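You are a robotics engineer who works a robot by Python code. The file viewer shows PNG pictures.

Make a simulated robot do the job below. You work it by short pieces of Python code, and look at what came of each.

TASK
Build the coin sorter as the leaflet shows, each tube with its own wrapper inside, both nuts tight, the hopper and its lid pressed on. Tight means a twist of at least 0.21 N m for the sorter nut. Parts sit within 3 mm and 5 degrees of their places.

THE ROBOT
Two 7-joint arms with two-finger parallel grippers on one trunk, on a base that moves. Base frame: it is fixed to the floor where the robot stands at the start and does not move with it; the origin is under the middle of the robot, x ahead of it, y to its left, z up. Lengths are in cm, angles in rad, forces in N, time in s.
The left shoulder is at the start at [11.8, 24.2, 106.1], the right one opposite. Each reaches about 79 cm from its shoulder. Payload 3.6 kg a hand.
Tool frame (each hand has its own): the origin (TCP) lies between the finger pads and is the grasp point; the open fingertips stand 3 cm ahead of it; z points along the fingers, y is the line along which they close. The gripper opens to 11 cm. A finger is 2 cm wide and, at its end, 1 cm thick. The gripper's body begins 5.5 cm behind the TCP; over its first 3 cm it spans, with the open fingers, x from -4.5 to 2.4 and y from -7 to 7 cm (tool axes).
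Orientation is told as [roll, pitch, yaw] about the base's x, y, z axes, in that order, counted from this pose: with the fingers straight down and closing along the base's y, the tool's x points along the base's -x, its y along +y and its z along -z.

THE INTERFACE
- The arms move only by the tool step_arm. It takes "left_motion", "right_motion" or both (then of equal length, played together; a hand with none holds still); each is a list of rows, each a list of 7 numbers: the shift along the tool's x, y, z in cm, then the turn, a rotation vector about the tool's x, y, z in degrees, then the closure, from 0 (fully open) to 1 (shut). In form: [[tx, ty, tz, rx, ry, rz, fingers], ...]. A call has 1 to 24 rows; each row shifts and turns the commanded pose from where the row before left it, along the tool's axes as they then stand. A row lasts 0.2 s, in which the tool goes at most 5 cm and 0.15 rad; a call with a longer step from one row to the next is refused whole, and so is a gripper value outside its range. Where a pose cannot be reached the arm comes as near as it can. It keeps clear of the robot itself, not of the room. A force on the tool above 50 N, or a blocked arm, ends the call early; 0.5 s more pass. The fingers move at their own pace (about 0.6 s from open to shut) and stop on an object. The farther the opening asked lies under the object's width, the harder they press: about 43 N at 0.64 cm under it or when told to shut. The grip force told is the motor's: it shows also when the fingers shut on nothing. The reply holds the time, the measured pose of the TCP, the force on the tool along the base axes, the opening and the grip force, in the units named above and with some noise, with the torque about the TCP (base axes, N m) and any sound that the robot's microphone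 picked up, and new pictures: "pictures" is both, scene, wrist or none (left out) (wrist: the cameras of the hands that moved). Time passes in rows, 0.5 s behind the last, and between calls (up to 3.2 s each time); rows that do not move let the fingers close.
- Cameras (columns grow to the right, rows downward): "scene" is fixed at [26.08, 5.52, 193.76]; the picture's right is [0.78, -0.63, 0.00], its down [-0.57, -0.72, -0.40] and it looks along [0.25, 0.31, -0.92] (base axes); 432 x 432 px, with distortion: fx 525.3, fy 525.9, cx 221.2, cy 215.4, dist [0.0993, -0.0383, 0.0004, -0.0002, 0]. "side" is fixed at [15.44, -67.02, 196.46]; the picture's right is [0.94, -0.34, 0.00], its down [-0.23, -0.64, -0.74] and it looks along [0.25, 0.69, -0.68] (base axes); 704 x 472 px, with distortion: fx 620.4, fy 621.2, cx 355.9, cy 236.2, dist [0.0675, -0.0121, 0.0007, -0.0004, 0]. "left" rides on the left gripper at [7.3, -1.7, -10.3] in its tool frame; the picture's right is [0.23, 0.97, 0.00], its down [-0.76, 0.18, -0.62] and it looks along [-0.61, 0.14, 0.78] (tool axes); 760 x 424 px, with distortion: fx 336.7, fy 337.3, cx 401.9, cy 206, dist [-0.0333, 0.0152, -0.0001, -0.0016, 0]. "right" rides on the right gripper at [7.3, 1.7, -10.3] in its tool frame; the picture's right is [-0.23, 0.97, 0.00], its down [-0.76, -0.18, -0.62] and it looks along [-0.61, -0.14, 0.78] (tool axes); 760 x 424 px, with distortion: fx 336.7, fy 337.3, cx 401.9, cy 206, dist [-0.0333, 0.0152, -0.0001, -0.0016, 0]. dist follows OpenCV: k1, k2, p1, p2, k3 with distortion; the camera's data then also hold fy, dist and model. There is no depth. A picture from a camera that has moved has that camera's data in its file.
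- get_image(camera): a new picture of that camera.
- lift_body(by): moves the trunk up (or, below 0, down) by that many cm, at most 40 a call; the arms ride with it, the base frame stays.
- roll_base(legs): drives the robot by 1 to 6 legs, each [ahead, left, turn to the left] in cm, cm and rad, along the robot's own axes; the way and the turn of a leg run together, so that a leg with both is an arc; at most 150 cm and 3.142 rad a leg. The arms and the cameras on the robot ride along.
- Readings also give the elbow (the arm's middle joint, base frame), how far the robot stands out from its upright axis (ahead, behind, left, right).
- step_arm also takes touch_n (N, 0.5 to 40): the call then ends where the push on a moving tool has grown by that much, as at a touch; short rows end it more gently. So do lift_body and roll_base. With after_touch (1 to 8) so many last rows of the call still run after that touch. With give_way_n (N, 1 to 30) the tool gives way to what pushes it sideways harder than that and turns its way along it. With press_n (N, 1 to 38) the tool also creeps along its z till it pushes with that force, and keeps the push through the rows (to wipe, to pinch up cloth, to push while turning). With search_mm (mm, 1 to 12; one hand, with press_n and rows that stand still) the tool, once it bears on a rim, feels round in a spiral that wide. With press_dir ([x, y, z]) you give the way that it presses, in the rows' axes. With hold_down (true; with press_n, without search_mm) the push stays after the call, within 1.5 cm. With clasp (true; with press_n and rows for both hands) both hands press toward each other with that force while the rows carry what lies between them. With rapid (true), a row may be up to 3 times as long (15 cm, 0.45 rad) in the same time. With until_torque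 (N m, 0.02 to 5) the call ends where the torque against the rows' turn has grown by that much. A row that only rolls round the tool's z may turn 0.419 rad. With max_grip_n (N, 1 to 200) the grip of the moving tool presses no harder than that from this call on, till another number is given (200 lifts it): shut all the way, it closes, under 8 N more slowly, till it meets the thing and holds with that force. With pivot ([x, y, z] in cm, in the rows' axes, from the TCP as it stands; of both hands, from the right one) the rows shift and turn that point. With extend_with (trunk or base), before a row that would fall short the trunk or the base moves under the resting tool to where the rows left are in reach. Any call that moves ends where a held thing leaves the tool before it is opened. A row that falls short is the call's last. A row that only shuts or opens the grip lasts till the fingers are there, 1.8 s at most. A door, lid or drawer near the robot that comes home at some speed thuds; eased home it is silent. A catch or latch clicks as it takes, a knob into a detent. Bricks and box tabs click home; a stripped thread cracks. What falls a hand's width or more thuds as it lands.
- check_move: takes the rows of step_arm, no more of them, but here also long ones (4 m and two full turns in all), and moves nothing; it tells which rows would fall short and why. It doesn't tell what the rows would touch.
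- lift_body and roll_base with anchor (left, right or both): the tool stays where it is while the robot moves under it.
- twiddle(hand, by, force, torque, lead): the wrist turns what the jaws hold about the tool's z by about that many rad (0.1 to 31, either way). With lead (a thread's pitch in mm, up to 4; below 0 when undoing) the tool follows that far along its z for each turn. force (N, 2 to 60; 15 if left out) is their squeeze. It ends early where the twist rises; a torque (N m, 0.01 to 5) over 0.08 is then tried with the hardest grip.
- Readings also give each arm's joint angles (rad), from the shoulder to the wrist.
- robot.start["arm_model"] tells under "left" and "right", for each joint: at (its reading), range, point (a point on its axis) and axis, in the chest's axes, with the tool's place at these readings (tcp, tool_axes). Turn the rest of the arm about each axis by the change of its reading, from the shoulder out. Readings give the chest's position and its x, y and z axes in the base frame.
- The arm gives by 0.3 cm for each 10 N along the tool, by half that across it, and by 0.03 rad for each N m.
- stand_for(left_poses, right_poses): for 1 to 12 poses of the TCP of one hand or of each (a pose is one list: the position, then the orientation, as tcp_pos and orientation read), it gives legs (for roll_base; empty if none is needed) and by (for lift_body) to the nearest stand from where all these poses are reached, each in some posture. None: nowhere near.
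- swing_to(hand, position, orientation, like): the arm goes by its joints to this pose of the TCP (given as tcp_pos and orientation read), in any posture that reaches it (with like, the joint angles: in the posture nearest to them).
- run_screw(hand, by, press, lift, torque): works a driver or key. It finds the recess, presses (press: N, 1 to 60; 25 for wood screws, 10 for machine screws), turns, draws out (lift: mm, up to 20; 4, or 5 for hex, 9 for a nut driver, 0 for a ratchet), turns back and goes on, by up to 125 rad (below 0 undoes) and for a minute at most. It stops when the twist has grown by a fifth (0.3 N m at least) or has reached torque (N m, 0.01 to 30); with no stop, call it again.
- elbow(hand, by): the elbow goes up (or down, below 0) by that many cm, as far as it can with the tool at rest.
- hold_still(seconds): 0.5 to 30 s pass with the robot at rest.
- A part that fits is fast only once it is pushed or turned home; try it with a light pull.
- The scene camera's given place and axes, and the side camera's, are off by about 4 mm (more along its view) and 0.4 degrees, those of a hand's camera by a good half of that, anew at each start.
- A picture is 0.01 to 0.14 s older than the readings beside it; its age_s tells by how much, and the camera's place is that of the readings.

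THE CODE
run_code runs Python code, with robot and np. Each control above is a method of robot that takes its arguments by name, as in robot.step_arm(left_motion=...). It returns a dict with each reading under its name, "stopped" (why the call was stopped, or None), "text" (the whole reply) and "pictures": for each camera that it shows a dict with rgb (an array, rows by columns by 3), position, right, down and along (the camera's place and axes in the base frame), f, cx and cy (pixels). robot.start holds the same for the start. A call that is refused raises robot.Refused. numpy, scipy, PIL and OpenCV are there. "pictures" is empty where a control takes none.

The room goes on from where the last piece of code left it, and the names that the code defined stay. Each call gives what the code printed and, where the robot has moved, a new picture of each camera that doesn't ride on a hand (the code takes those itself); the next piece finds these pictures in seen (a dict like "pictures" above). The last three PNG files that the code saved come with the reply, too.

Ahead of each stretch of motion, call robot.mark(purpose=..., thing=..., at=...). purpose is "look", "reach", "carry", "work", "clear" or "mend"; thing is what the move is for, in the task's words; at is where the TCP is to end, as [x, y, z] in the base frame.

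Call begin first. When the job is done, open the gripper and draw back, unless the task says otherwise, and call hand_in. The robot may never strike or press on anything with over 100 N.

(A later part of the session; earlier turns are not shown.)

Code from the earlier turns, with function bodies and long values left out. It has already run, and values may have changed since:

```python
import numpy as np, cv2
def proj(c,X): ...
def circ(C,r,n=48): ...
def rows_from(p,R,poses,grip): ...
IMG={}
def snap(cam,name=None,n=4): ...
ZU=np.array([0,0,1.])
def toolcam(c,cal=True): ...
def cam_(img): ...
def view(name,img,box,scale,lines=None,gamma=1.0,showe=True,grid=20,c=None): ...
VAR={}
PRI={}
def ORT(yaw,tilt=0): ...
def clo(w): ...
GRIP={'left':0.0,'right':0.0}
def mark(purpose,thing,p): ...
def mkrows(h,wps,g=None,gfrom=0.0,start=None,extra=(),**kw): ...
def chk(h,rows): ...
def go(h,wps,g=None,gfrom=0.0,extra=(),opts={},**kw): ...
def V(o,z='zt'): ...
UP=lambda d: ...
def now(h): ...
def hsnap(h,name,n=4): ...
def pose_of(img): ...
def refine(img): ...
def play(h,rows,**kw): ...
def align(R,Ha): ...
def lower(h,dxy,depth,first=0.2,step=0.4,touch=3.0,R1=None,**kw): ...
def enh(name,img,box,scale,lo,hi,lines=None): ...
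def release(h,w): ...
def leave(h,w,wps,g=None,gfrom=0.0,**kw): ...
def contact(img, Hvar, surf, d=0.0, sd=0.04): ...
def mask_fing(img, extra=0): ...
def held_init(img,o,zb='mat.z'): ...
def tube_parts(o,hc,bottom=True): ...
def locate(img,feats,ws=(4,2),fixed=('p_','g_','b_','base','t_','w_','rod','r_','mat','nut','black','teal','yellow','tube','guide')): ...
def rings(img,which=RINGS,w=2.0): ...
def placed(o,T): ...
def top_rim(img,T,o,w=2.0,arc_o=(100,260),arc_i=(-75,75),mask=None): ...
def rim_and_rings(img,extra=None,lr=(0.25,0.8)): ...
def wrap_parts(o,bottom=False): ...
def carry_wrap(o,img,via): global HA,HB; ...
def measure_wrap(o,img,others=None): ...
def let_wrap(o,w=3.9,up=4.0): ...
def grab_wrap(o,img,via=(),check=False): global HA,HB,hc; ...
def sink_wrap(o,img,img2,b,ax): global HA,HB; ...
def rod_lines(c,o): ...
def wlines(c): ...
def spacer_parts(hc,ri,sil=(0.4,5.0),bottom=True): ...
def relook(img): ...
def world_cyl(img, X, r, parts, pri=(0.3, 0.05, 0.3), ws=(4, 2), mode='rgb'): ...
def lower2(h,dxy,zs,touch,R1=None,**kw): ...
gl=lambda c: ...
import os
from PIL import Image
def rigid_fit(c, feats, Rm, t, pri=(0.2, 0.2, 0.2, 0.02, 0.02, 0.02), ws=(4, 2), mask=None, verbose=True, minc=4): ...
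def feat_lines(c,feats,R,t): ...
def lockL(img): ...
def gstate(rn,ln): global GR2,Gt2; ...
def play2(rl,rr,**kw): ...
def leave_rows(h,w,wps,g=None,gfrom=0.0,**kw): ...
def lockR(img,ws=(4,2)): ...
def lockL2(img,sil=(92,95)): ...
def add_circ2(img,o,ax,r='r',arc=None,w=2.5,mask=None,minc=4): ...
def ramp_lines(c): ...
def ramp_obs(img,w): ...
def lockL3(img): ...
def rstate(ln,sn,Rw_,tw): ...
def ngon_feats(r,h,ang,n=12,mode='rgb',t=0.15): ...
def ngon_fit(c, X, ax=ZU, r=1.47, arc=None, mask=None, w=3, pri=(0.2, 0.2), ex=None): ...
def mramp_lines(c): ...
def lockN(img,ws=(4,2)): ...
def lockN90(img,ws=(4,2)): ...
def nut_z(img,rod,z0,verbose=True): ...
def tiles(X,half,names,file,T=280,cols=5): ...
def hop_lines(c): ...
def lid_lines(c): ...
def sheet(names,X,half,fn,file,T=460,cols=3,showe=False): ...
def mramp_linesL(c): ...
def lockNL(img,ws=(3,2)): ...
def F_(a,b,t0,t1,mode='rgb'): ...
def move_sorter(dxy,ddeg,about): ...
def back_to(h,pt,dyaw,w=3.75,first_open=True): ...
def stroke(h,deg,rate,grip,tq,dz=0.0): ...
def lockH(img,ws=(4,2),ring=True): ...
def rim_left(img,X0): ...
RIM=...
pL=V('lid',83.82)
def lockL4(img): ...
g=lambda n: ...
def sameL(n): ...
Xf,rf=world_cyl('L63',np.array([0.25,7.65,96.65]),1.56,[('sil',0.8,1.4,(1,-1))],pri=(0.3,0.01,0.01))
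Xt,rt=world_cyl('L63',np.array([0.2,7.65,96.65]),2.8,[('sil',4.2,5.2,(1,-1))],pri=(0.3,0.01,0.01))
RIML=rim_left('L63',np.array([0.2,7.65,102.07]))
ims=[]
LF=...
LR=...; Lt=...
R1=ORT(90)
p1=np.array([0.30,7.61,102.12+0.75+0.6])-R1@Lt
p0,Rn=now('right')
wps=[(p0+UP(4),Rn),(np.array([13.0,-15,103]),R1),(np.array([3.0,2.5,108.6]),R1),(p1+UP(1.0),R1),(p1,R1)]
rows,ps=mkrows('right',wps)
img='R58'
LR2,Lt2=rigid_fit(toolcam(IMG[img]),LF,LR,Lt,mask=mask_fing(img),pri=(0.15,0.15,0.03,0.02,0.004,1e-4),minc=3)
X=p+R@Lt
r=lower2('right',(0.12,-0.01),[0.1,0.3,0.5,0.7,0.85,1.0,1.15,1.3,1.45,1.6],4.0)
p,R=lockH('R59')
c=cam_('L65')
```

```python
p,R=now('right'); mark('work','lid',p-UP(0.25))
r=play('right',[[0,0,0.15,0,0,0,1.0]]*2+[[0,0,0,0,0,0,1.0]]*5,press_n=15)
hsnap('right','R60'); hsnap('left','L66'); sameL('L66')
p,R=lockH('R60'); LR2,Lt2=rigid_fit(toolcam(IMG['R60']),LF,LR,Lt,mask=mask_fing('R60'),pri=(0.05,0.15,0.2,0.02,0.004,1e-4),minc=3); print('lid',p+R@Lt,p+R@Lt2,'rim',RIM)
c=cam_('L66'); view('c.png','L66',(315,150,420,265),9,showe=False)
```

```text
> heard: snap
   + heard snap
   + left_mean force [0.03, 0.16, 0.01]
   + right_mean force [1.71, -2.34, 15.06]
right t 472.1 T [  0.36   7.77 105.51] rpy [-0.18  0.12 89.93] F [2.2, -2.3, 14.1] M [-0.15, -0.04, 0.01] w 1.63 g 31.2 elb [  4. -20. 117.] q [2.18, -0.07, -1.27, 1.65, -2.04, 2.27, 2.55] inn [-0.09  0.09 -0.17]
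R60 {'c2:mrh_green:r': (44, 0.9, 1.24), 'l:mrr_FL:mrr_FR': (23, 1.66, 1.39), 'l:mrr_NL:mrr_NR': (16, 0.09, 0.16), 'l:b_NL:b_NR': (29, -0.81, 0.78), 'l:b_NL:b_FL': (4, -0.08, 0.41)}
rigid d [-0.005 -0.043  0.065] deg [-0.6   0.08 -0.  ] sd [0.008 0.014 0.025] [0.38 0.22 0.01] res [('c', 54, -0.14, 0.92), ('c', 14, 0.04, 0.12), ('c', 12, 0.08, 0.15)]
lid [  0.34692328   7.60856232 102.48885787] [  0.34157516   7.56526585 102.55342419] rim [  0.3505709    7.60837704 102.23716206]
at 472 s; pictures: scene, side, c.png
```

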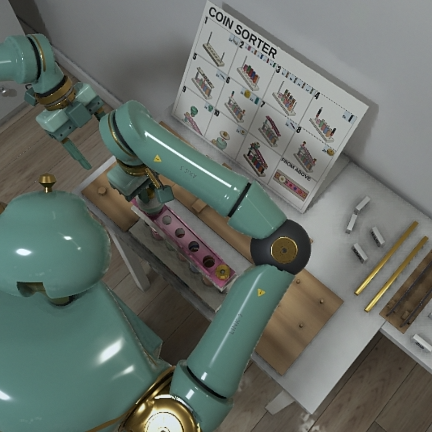

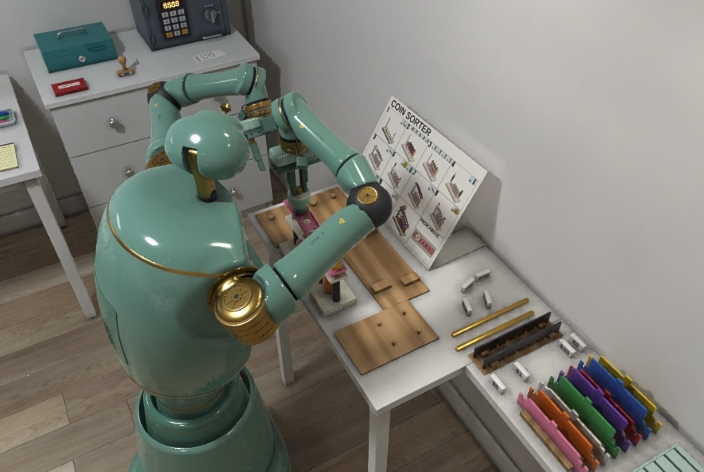

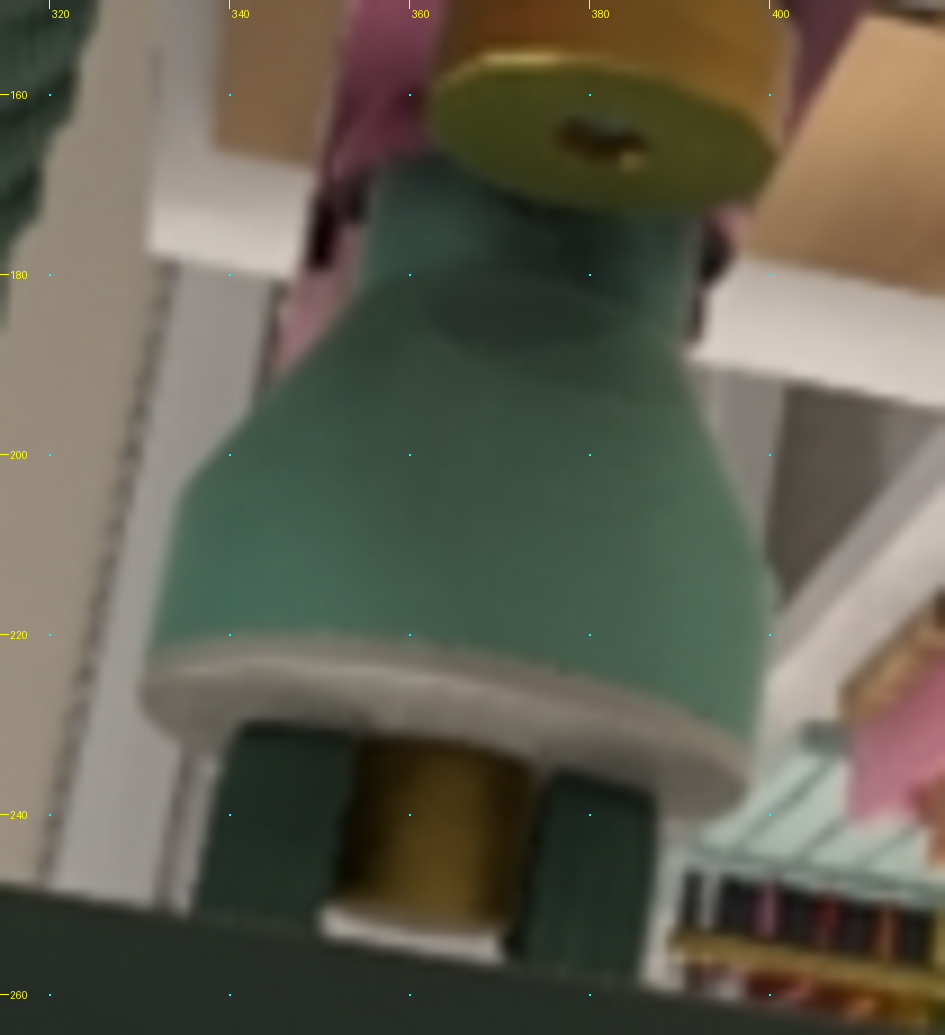

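```python
p,R=now('right'); mark('work','lid',p+UP(0.05))
sh=R.T@np.array([0.015,-0.03,0])
r=play('right',[[float(sh[0]),float(sh[1]),-0.25,0,0,0,1.0],[0,0,-0.2,0,0,0,1.0],[0,0,0,0,0,0,1.0],[0,0,0,0,0,0,1.0]])
fz=r['right_mean force'][2]; dz=float(np.clip((fz+2.8)*0.033,0.0,0.3)); print(fz,dz)
if dz>0.02: r=play('right',[[0,0,-dz,0,0,0,1.0],[0,0,0,0,0,0,1.0],[0,0,0,0,0,0,1.0]])
hsnap('left','L67'); sameL('L67')
Image.fromarray(np.uint8(np.clip(np.hstack([IMG[n]['rgb'][150:265,315:420] for n in('L66','L67')]),0,255))).resize((1470,805),Image.BICUBIC).save('c.png')
```

```text
+ left_mean force [-0.31, 0.2, 0.13]
   + right_mean force [-1.14, -0.72, 3.7]
right t 473.0 T [  0.4    7.78 105.6 ] rpy [4.00e-02 7.00e-02 8.99e+01] F [-2.0, 0.4, 3.5] M [-0.04, 0.06, 0.0] w 1.63 g 31.4 elb [  4. -20. 117.] q [2.18, -0.07, -1.27, 1.64, -2.04, 2.27, 2.54] inn [ 0.03  0.05 -0.38]
3.7 0.21450000000000002
   + left_mean force [-0.39, 0.11, -0.22]
   + right_mean force [-0.08, -0.51, -0.63]
right t 473.7 T [  0.43   7.79 105.72] rpy [ 0.1   0.11 89.9 ] F [-0.5, 0.4, -0.7] M [-0.04, 0.06, -0.04] w 1.63 g 31.9 elb [  4. -20. 117.] q [2.18, -0.07, -1.27, 1.64, -2.04, 2.27, 2.54] inn [ 0.05  0.01 -0.19]
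at 474 s; pictures: scene, side, c.png
```

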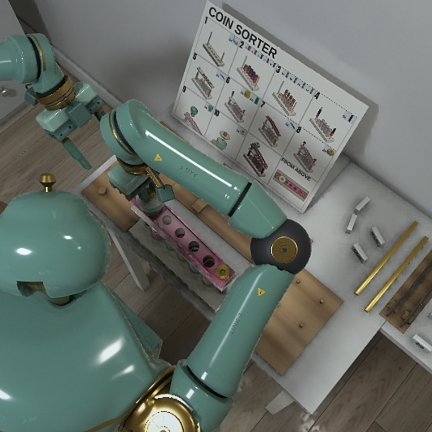

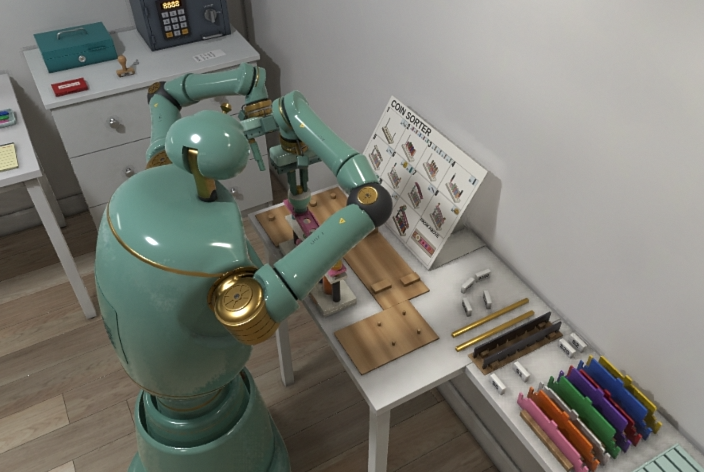

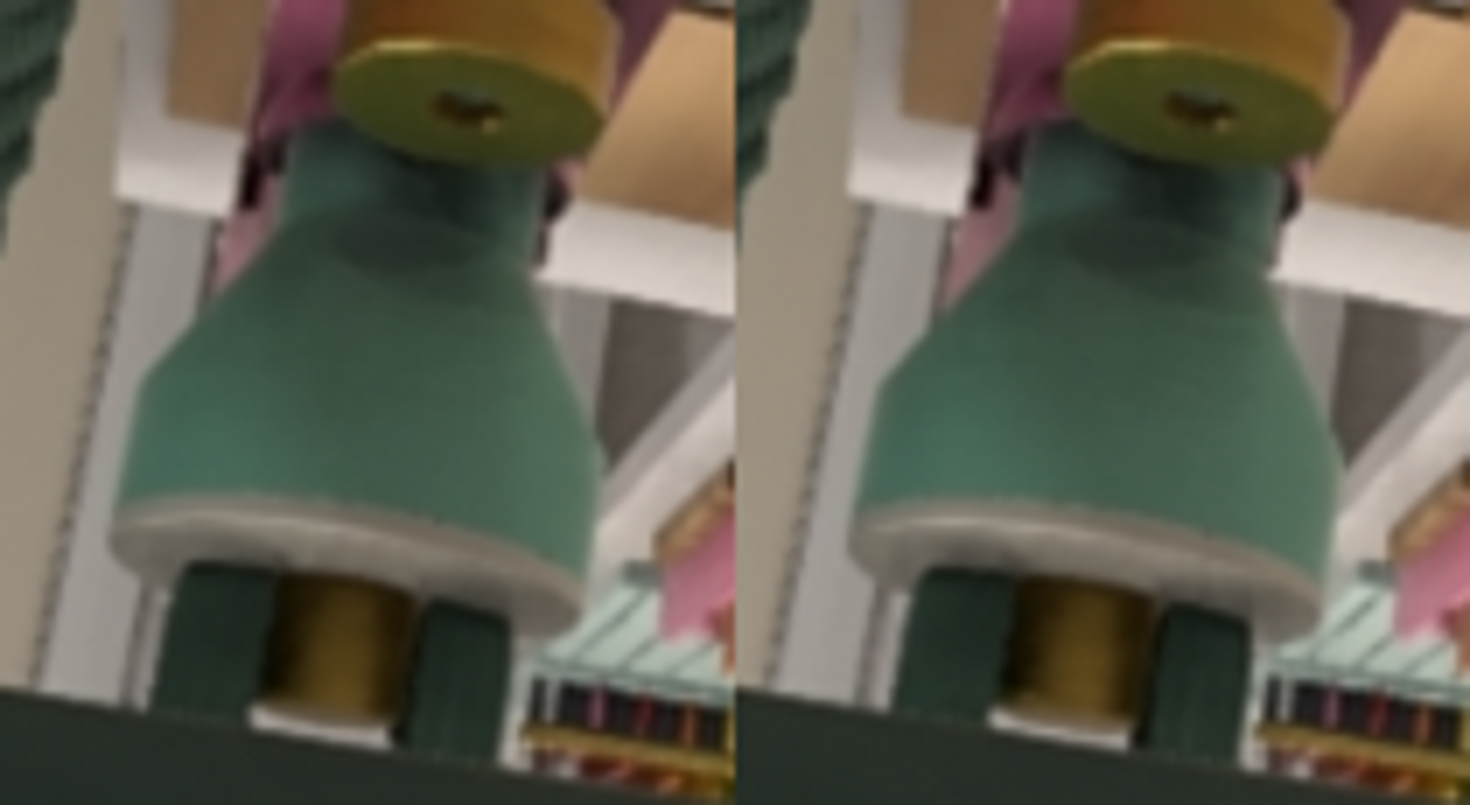

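```python
r=play('right',[[0,0,-0.12,0,0,0,1.0],[0,0,0,0,0,0,1.0],[0,0,0,0,0,0,1.0]])
hsnap('left','L68'); sameL('L68')
def shiftL(a,b,w_):
    M=np.eye(2,3,dtype=np.float32); cc,M=cv2.findTransformECC(g(a)[w_],g(b)[w_],M,cv2.MOTION_TRANSLATION); return M[:,2].round(2)
def hopL(n,ref='L63'):
    print(n,'ramp',shiftL(ref,n,(slice(115,150),slice(350,420))),'cone L',shiftL(ref,n,(slice(188,215),slice(326,350))),'lid vs L66',shiftL('L66',n,(slice(214,230),slice(336,385))) if n>='L66' else '')
for n in ['L59','L60','L62','L64','L65','L66','L67','L68']: hopL(n)
Image.fromarray(np.uint8(np.clip(np.hstack([IMG[n]['rgb'][150:265,315:420] for n in('L66','L68')]),0,255))).resize((1470,805),Image.BICUBIC).save('c.png')
```

```text
+ left_mean force [-0.24, -0.07, 0.0]
   + right_mean force [-0.61, -0.92, -0.17]
right t 474.4 T [  0.39   7.8  105.82] rpy [8.000e-02 2.000e-01 8.998e+01] F [-1.0, -1.8, -0.5] M [-0.11, 0.02, -0.01] w 1.63 g 31.6 elb [  4. -20. 117.] q [2.18, -0.07, -1.28, 1.64, -2.03, 2.28, 2.54] inn [-0.09  0.03 -0.05]
L59 ramp [1.02 0.18] cone L [  8.14 -15.12] lid vs L66 
L60 ramp [ 1.71 -0.13] cone L [  9.17 -15.28] lid vs L66 
L62 ramp [ 0.29 -0.05] cone L [  8.66 -16.27] lid vs L66 
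L64 ramp [ 0.2  -0.01] cone L [ 0.13 -0.03] lid vs L66 
L65 ramp [0.16 0.21] cone L [ 0.31 -0.03] lid vs L66 
L66 ramp [ 0.95 -0.16] cone L [ 0.49 -0.31] lid vs L66 [0. 0.]
L67 ramp [ 0.43 -0.14] cone L [0.58 0.53] lid vs L66 [1.35 0.56]
L68 ramp [ 0.43 -0.16] cone L [-0.03  1.92] lid vs L66 [-0.65  2.04]
at 474 s; pictures: scene, side, c.png
```

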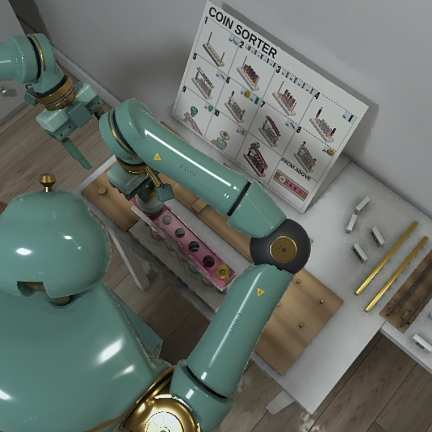

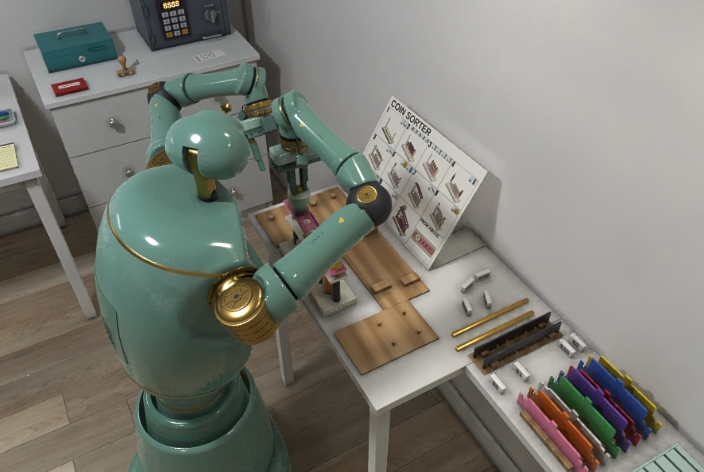

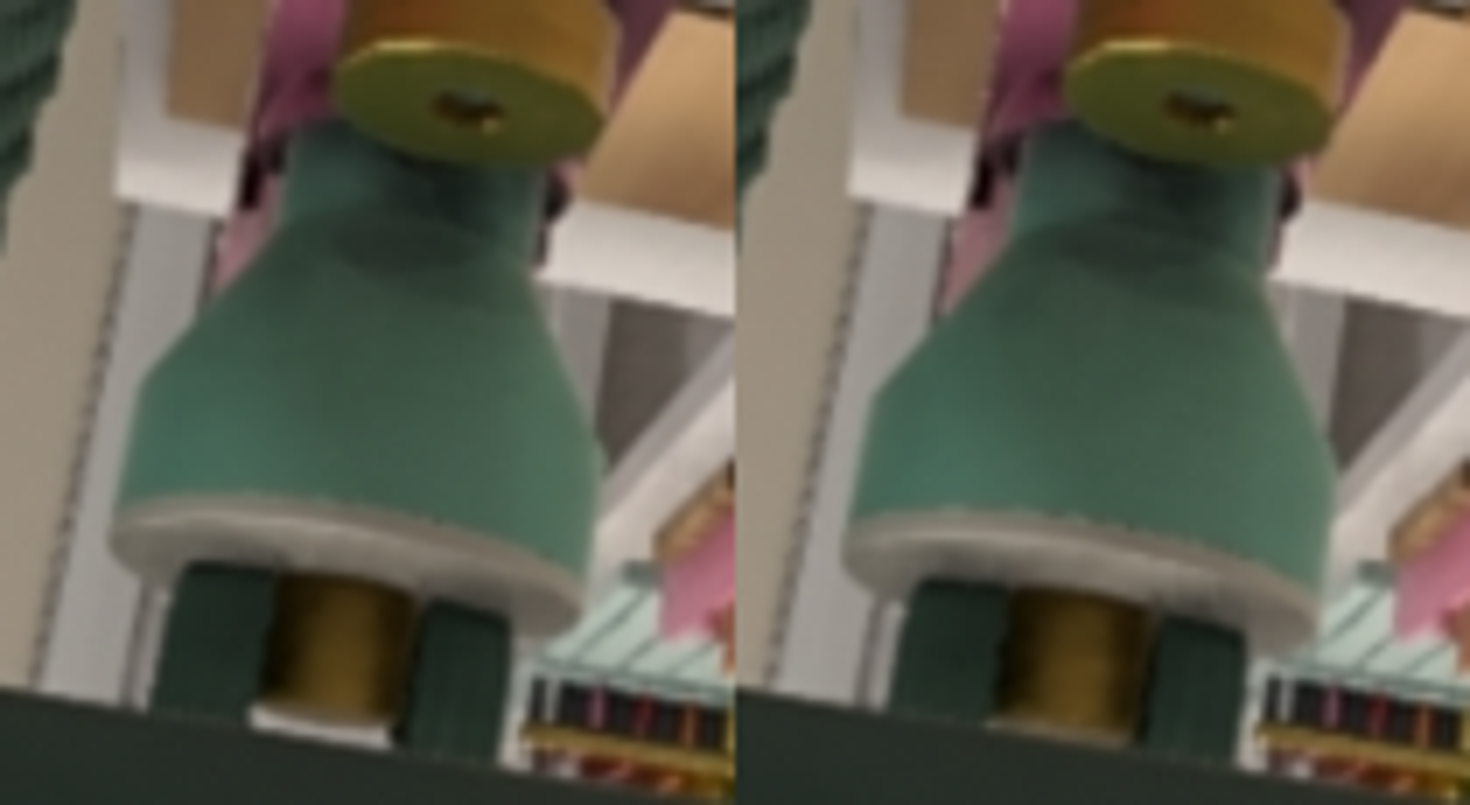

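```python
hsnap('right','R61'); p61,R61=lockH('R61'); print('lid now',p61+R61@Lt,'rim seated',RIM)
p,R=now('right'); mark('mend','green hopper',p+UP(1.3))
ps=[(p+[-0.02,-0.03,dz],R) for dz in (0.25,0.7,1.1,1.3)]
r=play('right',rows_from(p,R,ps,1.0))
hsnap('right','R62'); hsnap('left','L69'); sameL('L69')
p,R=lockH('R62'); LR2,Lt2=rigid_fit(toolcam(IMG['R62']),LF,LR,Lt,mask=mask_fing('R62'),pri=(0.05,0.15,0.05,0.03,0.004,1e-4),minc=3)
print('lid',p+R@Lt,p+R@Lt2,'tool tilt',np.degrees(R[:2,2]),'lid tilt',np.degrees((R@LR2)[:2,2]))
Xf,rf=world_cyl('L69',np.array([0.25,7.65,98.0]),1.56,[('sil',0.4,1.3,(1,-1))],pri=(0.3,0.01,0.01)); print('foot',Xf,rf)
Xt,rt=world_cyl('L69',np.array([0.2,7.65,98.1]),2.77,[('sil',4.2,5.2,(1,-1))],pri=(0.3,0.01,0.01)); print('top',Xt,rt)
view('a.png','R62',(290,0,510,240),4.5,showe=False,gamma=0.8)
view('c.png','L69',(315,150,420,265),9,showe=False)
```

```text
R61 {'c2:mrh_green:r': (44, 1.09, 1.3), 'l:mrr_FL:mrr_FR': (21, 1.58, 1.38), 'l:mrr_NL:mrr_NR': (15, 0.13, 0.18), 'l:b_NL:b_NR': (29, -0.84, 0.83), 'l:b_NL:b_FL': (4, -0.2, 0.56)}
lid now [  0.40355828   7.67772657 102.7160365 ] rim seated [  0.3505709    7.60837704 102.23716206]
right t 475.7 T [  0.38   7.79 107.1 ] rpy [5.e-02 7.e-02 9.e+01] F [-0.3, -0.2, -0.5] M [0.03, 0.0, 0.02] w 1.63 g 31.0 elb [  4. -20. 118.] q [2.21, -0.07, -1.26, 1.61, -2.02, 2.29, 2.52] inn [ 0.04  0.06 -0.04]
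R62 {'c2:mrh_green:r': (42, 0.92, 1.05), 'l:mrr_FL:mrr_FR': (19, 1.6, 1.53), 'l:mrr_NL:mrr_NR': (13, 0.13, 0.23), 'l:b_NL:b_NR': (27, -0.59, 0.6), 'l:b_NL:b_FL': (4, -0.1, 0.15)}
rigid d [ 0.001 -0.018  0.022] deg [-0.53  0.04 -0.  ] sd [0.008 0.013 0.023] [0.38 0.22 0.01] res [('c', 54, -0.07, 0.92), ('c', 14, 0.06, 0.14), ('c', 12, 0.07, 0.14)]
lid [  0.42632514   7.65940966 104.02253865] [  0.42696418   7.64147232 104.0446845 ] tool tilt [-0.17148507 -0.08405325] lid tilt [0.11451439 0.60685411]
foot [ 0.25872207  7.64994504 98.        ] 1.5318284954484145
top [ 0.27442616  7.65002335 98.1       ] 2.774267598190999
at 476 s; pictures: scene, side, a.png, c.png
```

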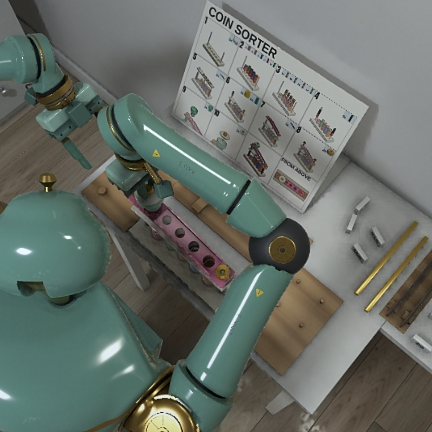

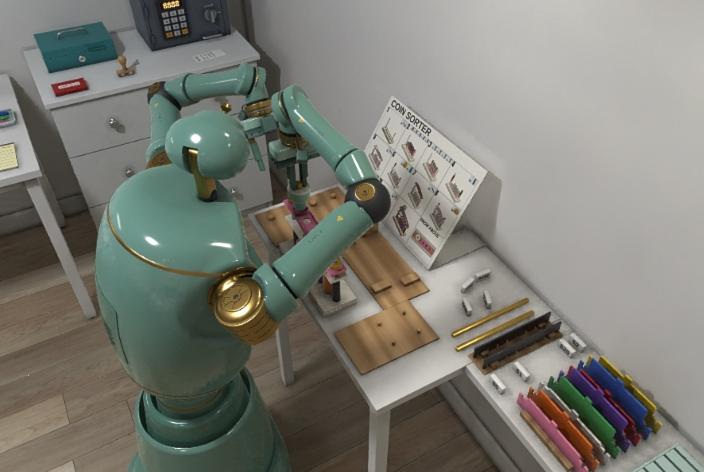

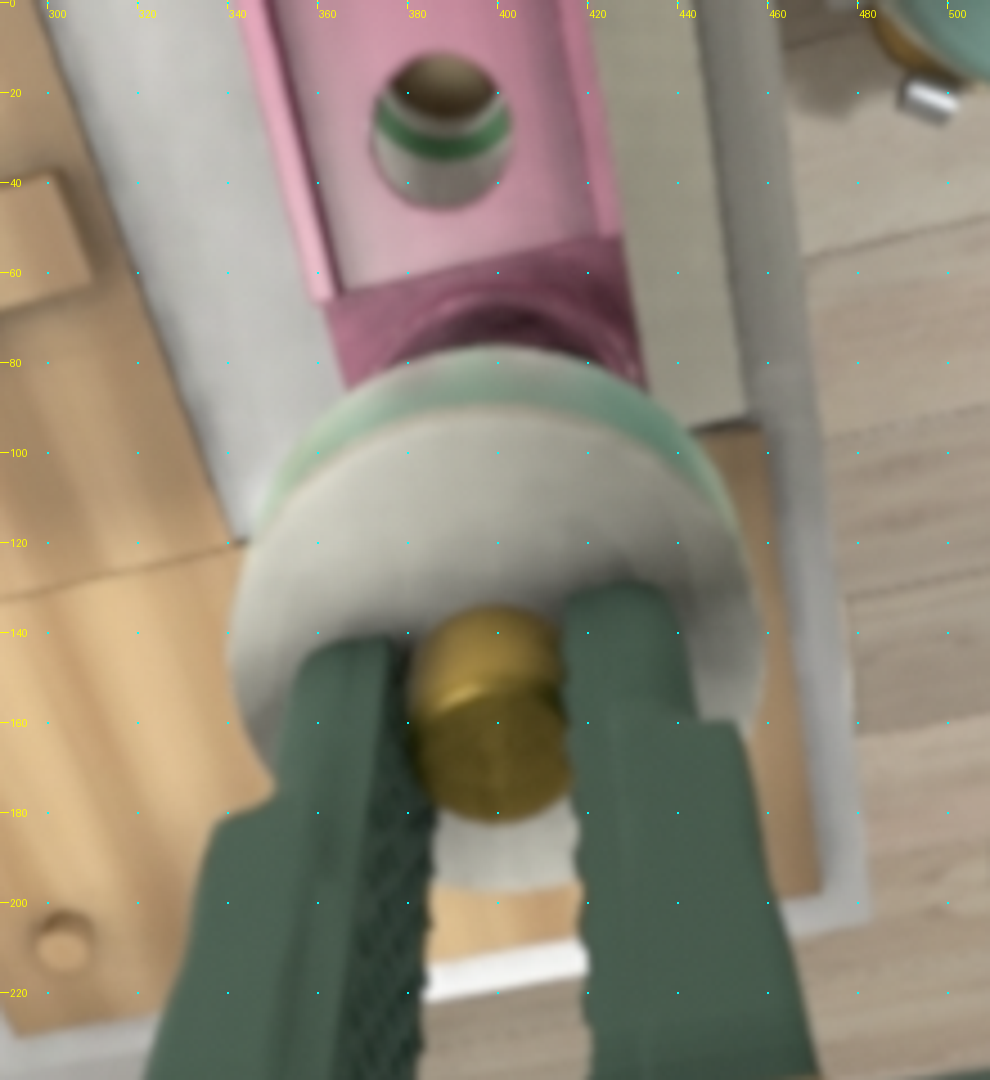

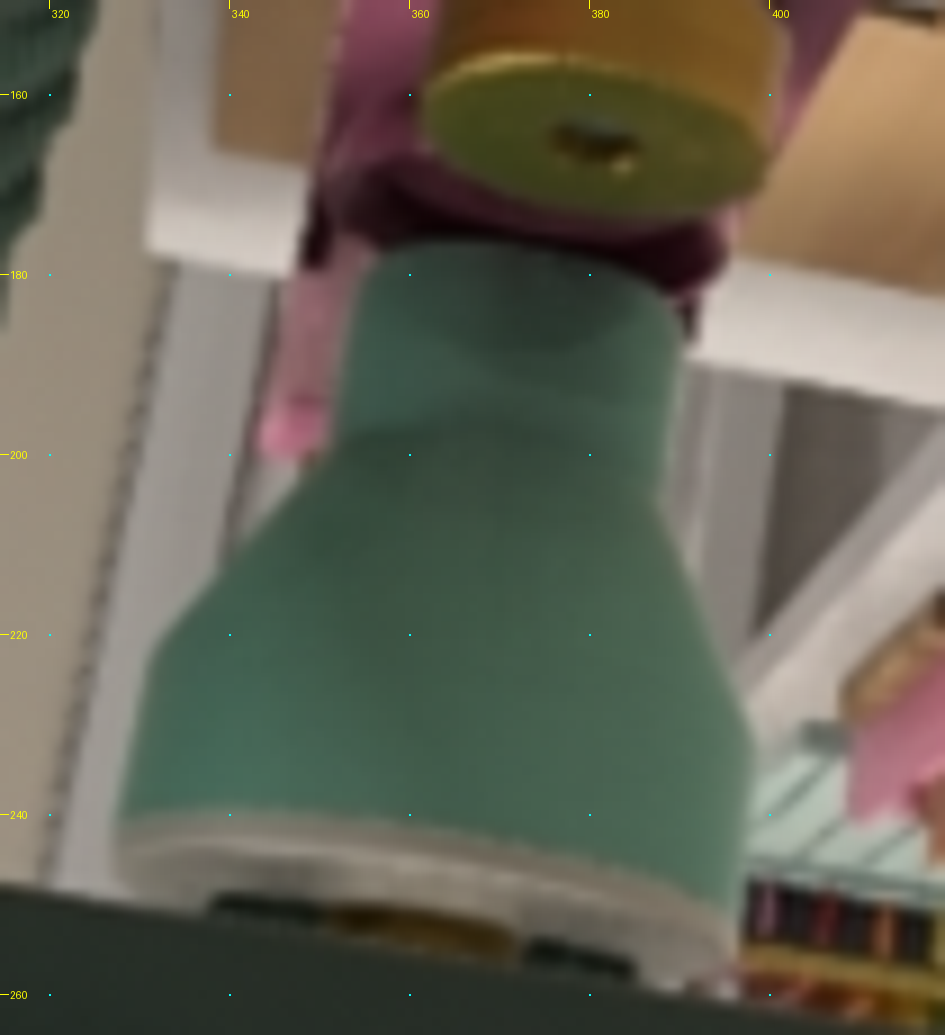

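```python
p,R=now('right'); mark('mend','green hopper',p-UP(1.48))
zs=[0.1,0.35,0.65,0.9,1.1,1.25,1.4,1.55,1.7,1.82,1.9]
rows=rows_from(p,R,[(p+[-0.065,-0.045,-z],R) for z in zs],1.0)+[[0,0,0,0,0,0,1.0]]*2
r=play('right',rows)
hsnap('left','L70'); sameL('L70'); hopL('L70')
view('c.png','L70',(315,150,420,265),8,showe=False)
```

```text
+ left_mean force [0.27, -0.02, -0.65]
   + right_mean force [1.05, 1.07, 9.19]
right t 478.3 T [  0.33   7.77 105.32] rpy [-2.000e-02 -5.000e-02  8.996e+01] F [0.8, 1.5, 9.5] M [0.01, -0.02, 0.0] w 1.63 g 31.0 elb [  4. -20. 117.] q [2.18, -0.06, -1.27, 1.65, -2.04, 2.27, 2.55] inn [0.02 0.06 0.33]
L70 ramp [0.68 0.29] cone L [ 0.18 -0.03] lid vs L66 [0.31 0.27]
at 478 s; pictures: scene, side, c.png
```

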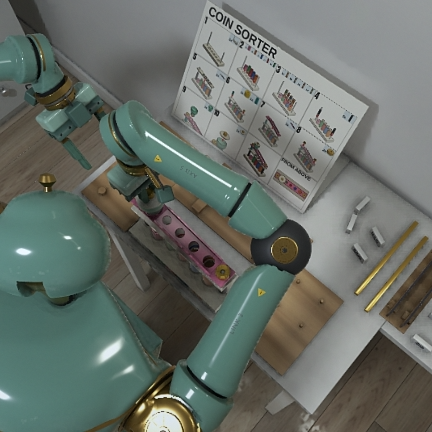

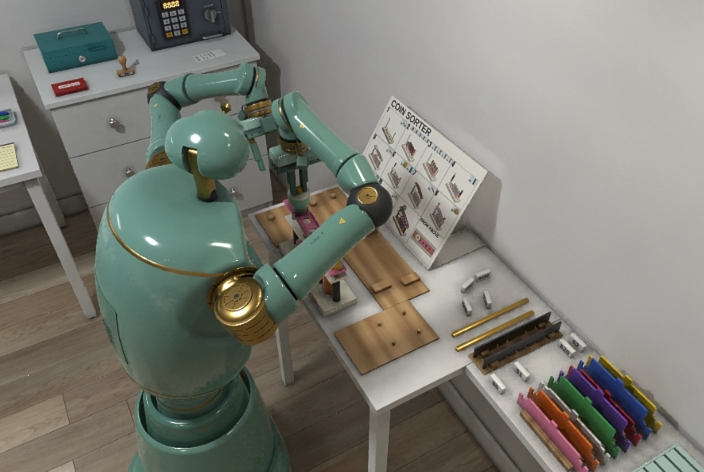

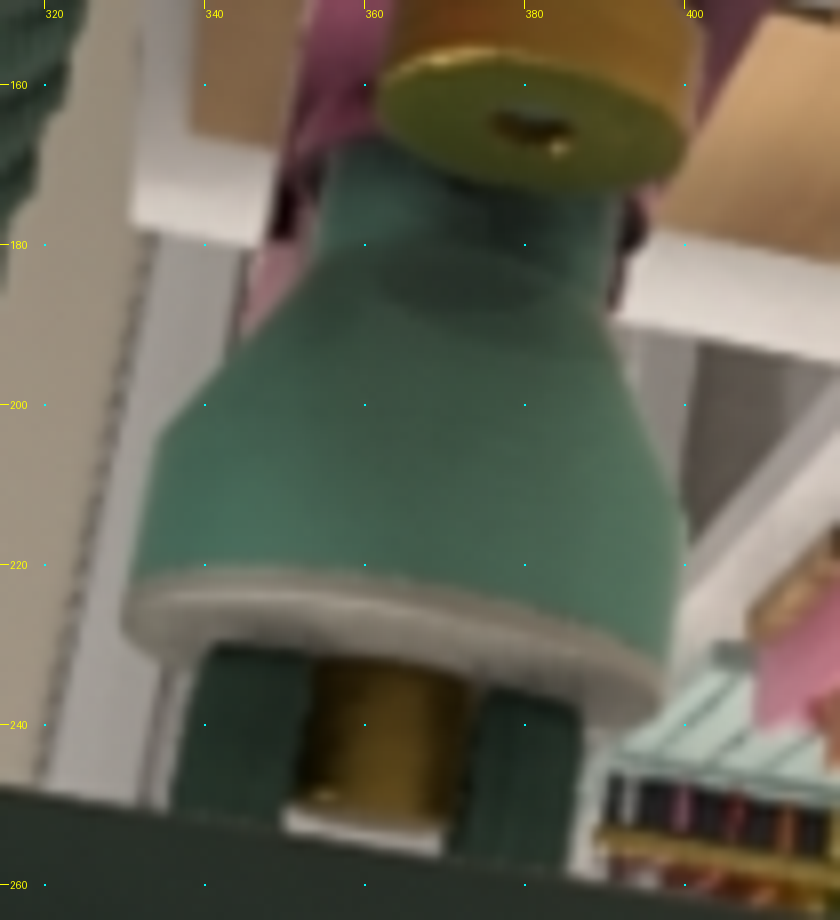

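```python
r=play('right',[[0,0,0,0,0,0,1.0]]*6,press_n=20)
print(r['text'][-200:])
hsnap('left','L71'); sameL('L71'); hopL('L71')
```

```text
+ left_mean force [0.25, 0.16, 0.02]
   + right_mean force [1.46, 1.24, 17.8]
right t 479.7 T [  0.32   7.79 105.53] rpy [-0.17 -0.12 90.01] F [0.6, 1.1, 18.9] M [-0.05, -0.04, 0.01] w 1.63 g 31.3 elb [  4. -20. 117.] q [2.17, -0.06, -1.27, 1.65, -2.04, 2.26, 2.55] inn [0.02 0.06 0.33]
y, heading: [6.87, 34.26, 0.157]
stands out: [47.5, 31.0, 61.2, 29.8]
chest position: [16.88, 35.89, 106.76]
chest axes: [[0.9503, 0.1471, -0.2742], [-0.153, 0.9882, -0.0001], [0.271, 0.0421, 0.9617]]
L71 ramp [1.03 0.14] cone L [ 0.36 -0.09] lid vs L66 [0.24 0.07]
at 480 s; pictures: scene, side
```

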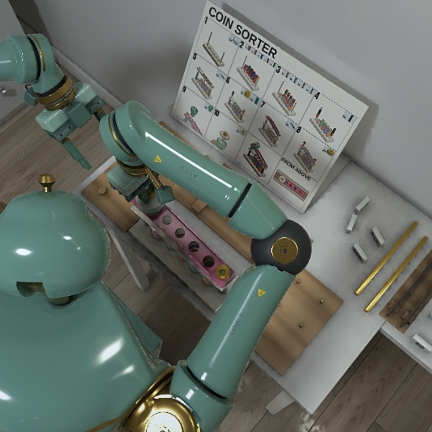

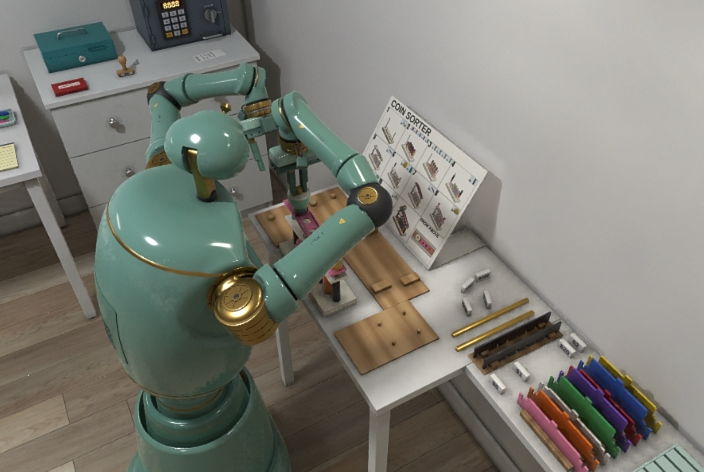

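```python
p,R=now('right'); mark('work','green hopper',p+UP(0.15))
sh=R.T@np.array([0.01,0.01,0])
r=play('right',[[float(sh[0]),float(sh[1]),-0.3,0,0,0,1.0],[0,0,-0.3,0,0,0,1.0],[0,0,0,0,0,0,1.0],[0,0,0,0,0,0,1.0]])
fz=r['right_mean force'][2]; dz=float(np.clip((fz+3.5)*0.035,0.0,0.35)); print(fz,dz)
if dz>0.02: r=play('right',[[0,0,-dz,0,0,0,1.0],[0,0,0,0,0,0,1.0],[0,0,0,0,0,0,1.0]])
hsnap('left','L72'); sameL('L72'); hopL('L72')
```

```text
+ left_mean force [0.44, -0.18, 0.03]
   + right_mean force [0.08, 0.66, 3.32]
right t 480.6 T [  0.33   7.81 105.54] rpy [-9.000e-02 -4.000e-02  9.002e+01] F [0.0, 0.5, 4.2] M [0.02, 0.0, 0.03] w 1.63 g 31.3 elb [  4. -20. 117.] q [2.18, -0.06, -1.27, 1.65, -2.03, 2.27, 2.55] inn [ 0.   0.  -0.6]
3.32 0.23870000000000002
   + left_mean force [-0.23, 0.02, 0.18]
   + right_mean force [0.1, -0.2, -0.03]
right t 481.6 T [  0.29   7.79 105.72] rpy [-1.000e-02  1.000e-01  8.998e+01] F [1.6, -0.4, 0.0] M [-0.05, -0.03, 0.02] w 1.63 g 31.6 elb [  4. -20. 117.] q [2.18, -0.07, -1.28, 1.64, -2.03, 2.27, 2.55] inn [-0.08 -0.04 -0.11]
L72 ramp [ 0.3  -0.17] cone L [-0.13  0.32] lid vs L66 [-1.7   1.07]
at 482 s; pictures: scene, side
```

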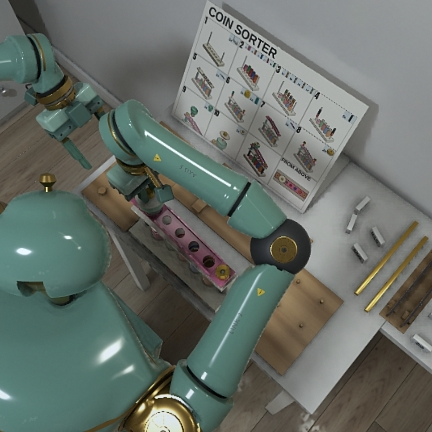

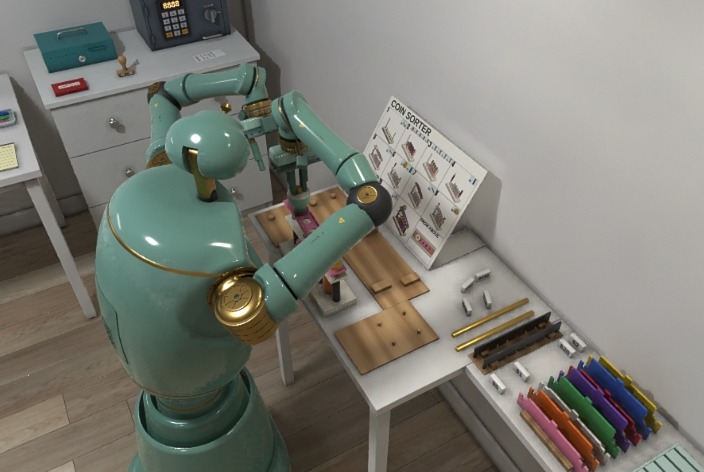

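```python
import inspect
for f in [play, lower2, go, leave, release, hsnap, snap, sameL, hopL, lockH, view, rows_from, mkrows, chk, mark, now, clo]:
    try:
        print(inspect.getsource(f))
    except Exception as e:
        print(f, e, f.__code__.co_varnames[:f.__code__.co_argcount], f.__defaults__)
print(now('right'))
```

```text
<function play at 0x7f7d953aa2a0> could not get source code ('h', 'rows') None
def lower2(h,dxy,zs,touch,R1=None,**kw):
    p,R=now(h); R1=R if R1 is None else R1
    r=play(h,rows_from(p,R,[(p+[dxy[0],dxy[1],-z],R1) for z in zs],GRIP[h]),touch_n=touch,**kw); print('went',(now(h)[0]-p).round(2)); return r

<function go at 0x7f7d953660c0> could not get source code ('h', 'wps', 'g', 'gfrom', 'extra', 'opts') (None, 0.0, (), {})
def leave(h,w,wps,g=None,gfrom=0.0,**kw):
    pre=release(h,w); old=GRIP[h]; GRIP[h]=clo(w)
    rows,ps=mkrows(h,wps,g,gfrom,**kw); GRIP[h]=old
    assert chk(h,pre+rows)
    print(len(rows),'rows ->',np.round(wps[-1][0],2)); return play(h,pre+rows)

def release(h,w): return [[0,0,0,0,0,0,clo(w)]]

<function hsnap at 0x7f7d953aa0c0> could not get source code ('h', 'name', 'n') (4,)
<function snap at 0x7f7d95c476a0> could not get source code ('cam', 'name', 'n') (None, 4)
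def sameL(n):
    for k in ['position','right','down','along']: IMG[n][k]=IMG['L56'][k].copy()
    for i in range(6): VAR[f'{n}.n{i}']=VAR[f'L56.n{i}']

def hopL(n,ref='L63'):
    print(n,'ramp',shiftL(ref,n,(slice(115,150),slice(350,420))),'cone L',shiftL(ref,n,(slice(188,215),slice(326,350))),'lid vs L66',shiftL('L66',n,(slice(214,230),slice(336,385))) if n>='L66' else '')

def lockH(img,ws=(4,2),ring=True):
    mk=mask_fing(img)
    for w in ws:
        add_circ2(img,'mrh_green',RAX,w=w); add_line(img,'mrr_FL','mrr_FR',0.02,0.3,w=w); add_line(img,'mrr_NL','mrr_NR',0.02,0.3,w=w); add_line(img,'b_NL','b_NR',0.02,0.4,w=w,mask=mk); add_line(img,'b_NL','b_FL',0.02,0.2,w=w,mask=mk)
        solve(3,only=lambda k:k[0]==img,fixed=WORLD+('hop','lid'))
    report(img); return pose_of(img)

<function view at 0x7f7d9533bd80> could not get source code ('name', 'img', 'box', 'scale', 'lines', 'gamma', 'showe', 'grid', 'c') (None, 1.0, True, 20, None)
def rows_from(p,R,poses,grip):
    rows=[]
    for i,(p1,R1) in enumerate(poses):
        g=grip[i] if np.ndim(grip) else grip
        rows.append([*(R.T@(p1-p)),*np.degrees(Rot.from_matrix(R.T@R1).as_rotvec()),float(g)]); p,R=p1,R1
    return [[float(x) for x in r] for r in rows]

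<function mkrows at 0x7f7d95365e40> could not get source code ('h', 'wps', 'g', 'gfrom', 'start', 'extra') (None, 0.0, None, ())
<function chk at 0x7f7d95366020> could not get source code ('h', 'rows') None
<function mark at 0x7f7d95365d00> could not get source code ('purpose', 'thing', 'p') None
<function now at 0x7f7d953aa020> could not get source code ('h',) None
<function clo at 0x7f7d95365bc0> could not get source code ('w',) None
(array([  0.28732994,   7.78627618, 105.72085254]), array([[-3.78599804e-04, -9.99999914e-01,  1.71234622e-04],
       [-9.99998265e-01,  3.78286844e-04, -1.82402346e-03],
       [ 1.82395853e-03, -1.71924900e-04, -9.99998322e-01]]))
at 482 s; pictures: none, as the robot has not moved
```

```python
import os, glob
print(sorted(glob.glob('*.png'), key=os.path.getmtime))
print(os.getcwd())
hsnap('left','L73'); hsnap('right','R63'); snap('scene','S41'); snap('side','D41')
from PIL import Image
for n in ['L73','R63','D41']:
    a=IMG[n]['rgb']; print(a.shape)
    Image.fromarray(np.clip(a,0,255).astype(np.uint8)).resize((a.shape[1]*2,a.shape[0]*2),Image.LANCZOS).save(f'v_{n}.png')
```

```text
['scene_big.png', 'side_big.png', 'leaf1.png', 'leaf2.png', 'l.png', 'r.png', 'left.png', 'right.png', 'b.png', 'a.png', 'c.png']
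/workdir/runs/start0
(424, 760, 3)
(424, 760, 3)
(472, 704, 3)
at 482 s; pictures: v_L73.png, v_R63.png, v_D41.png
```

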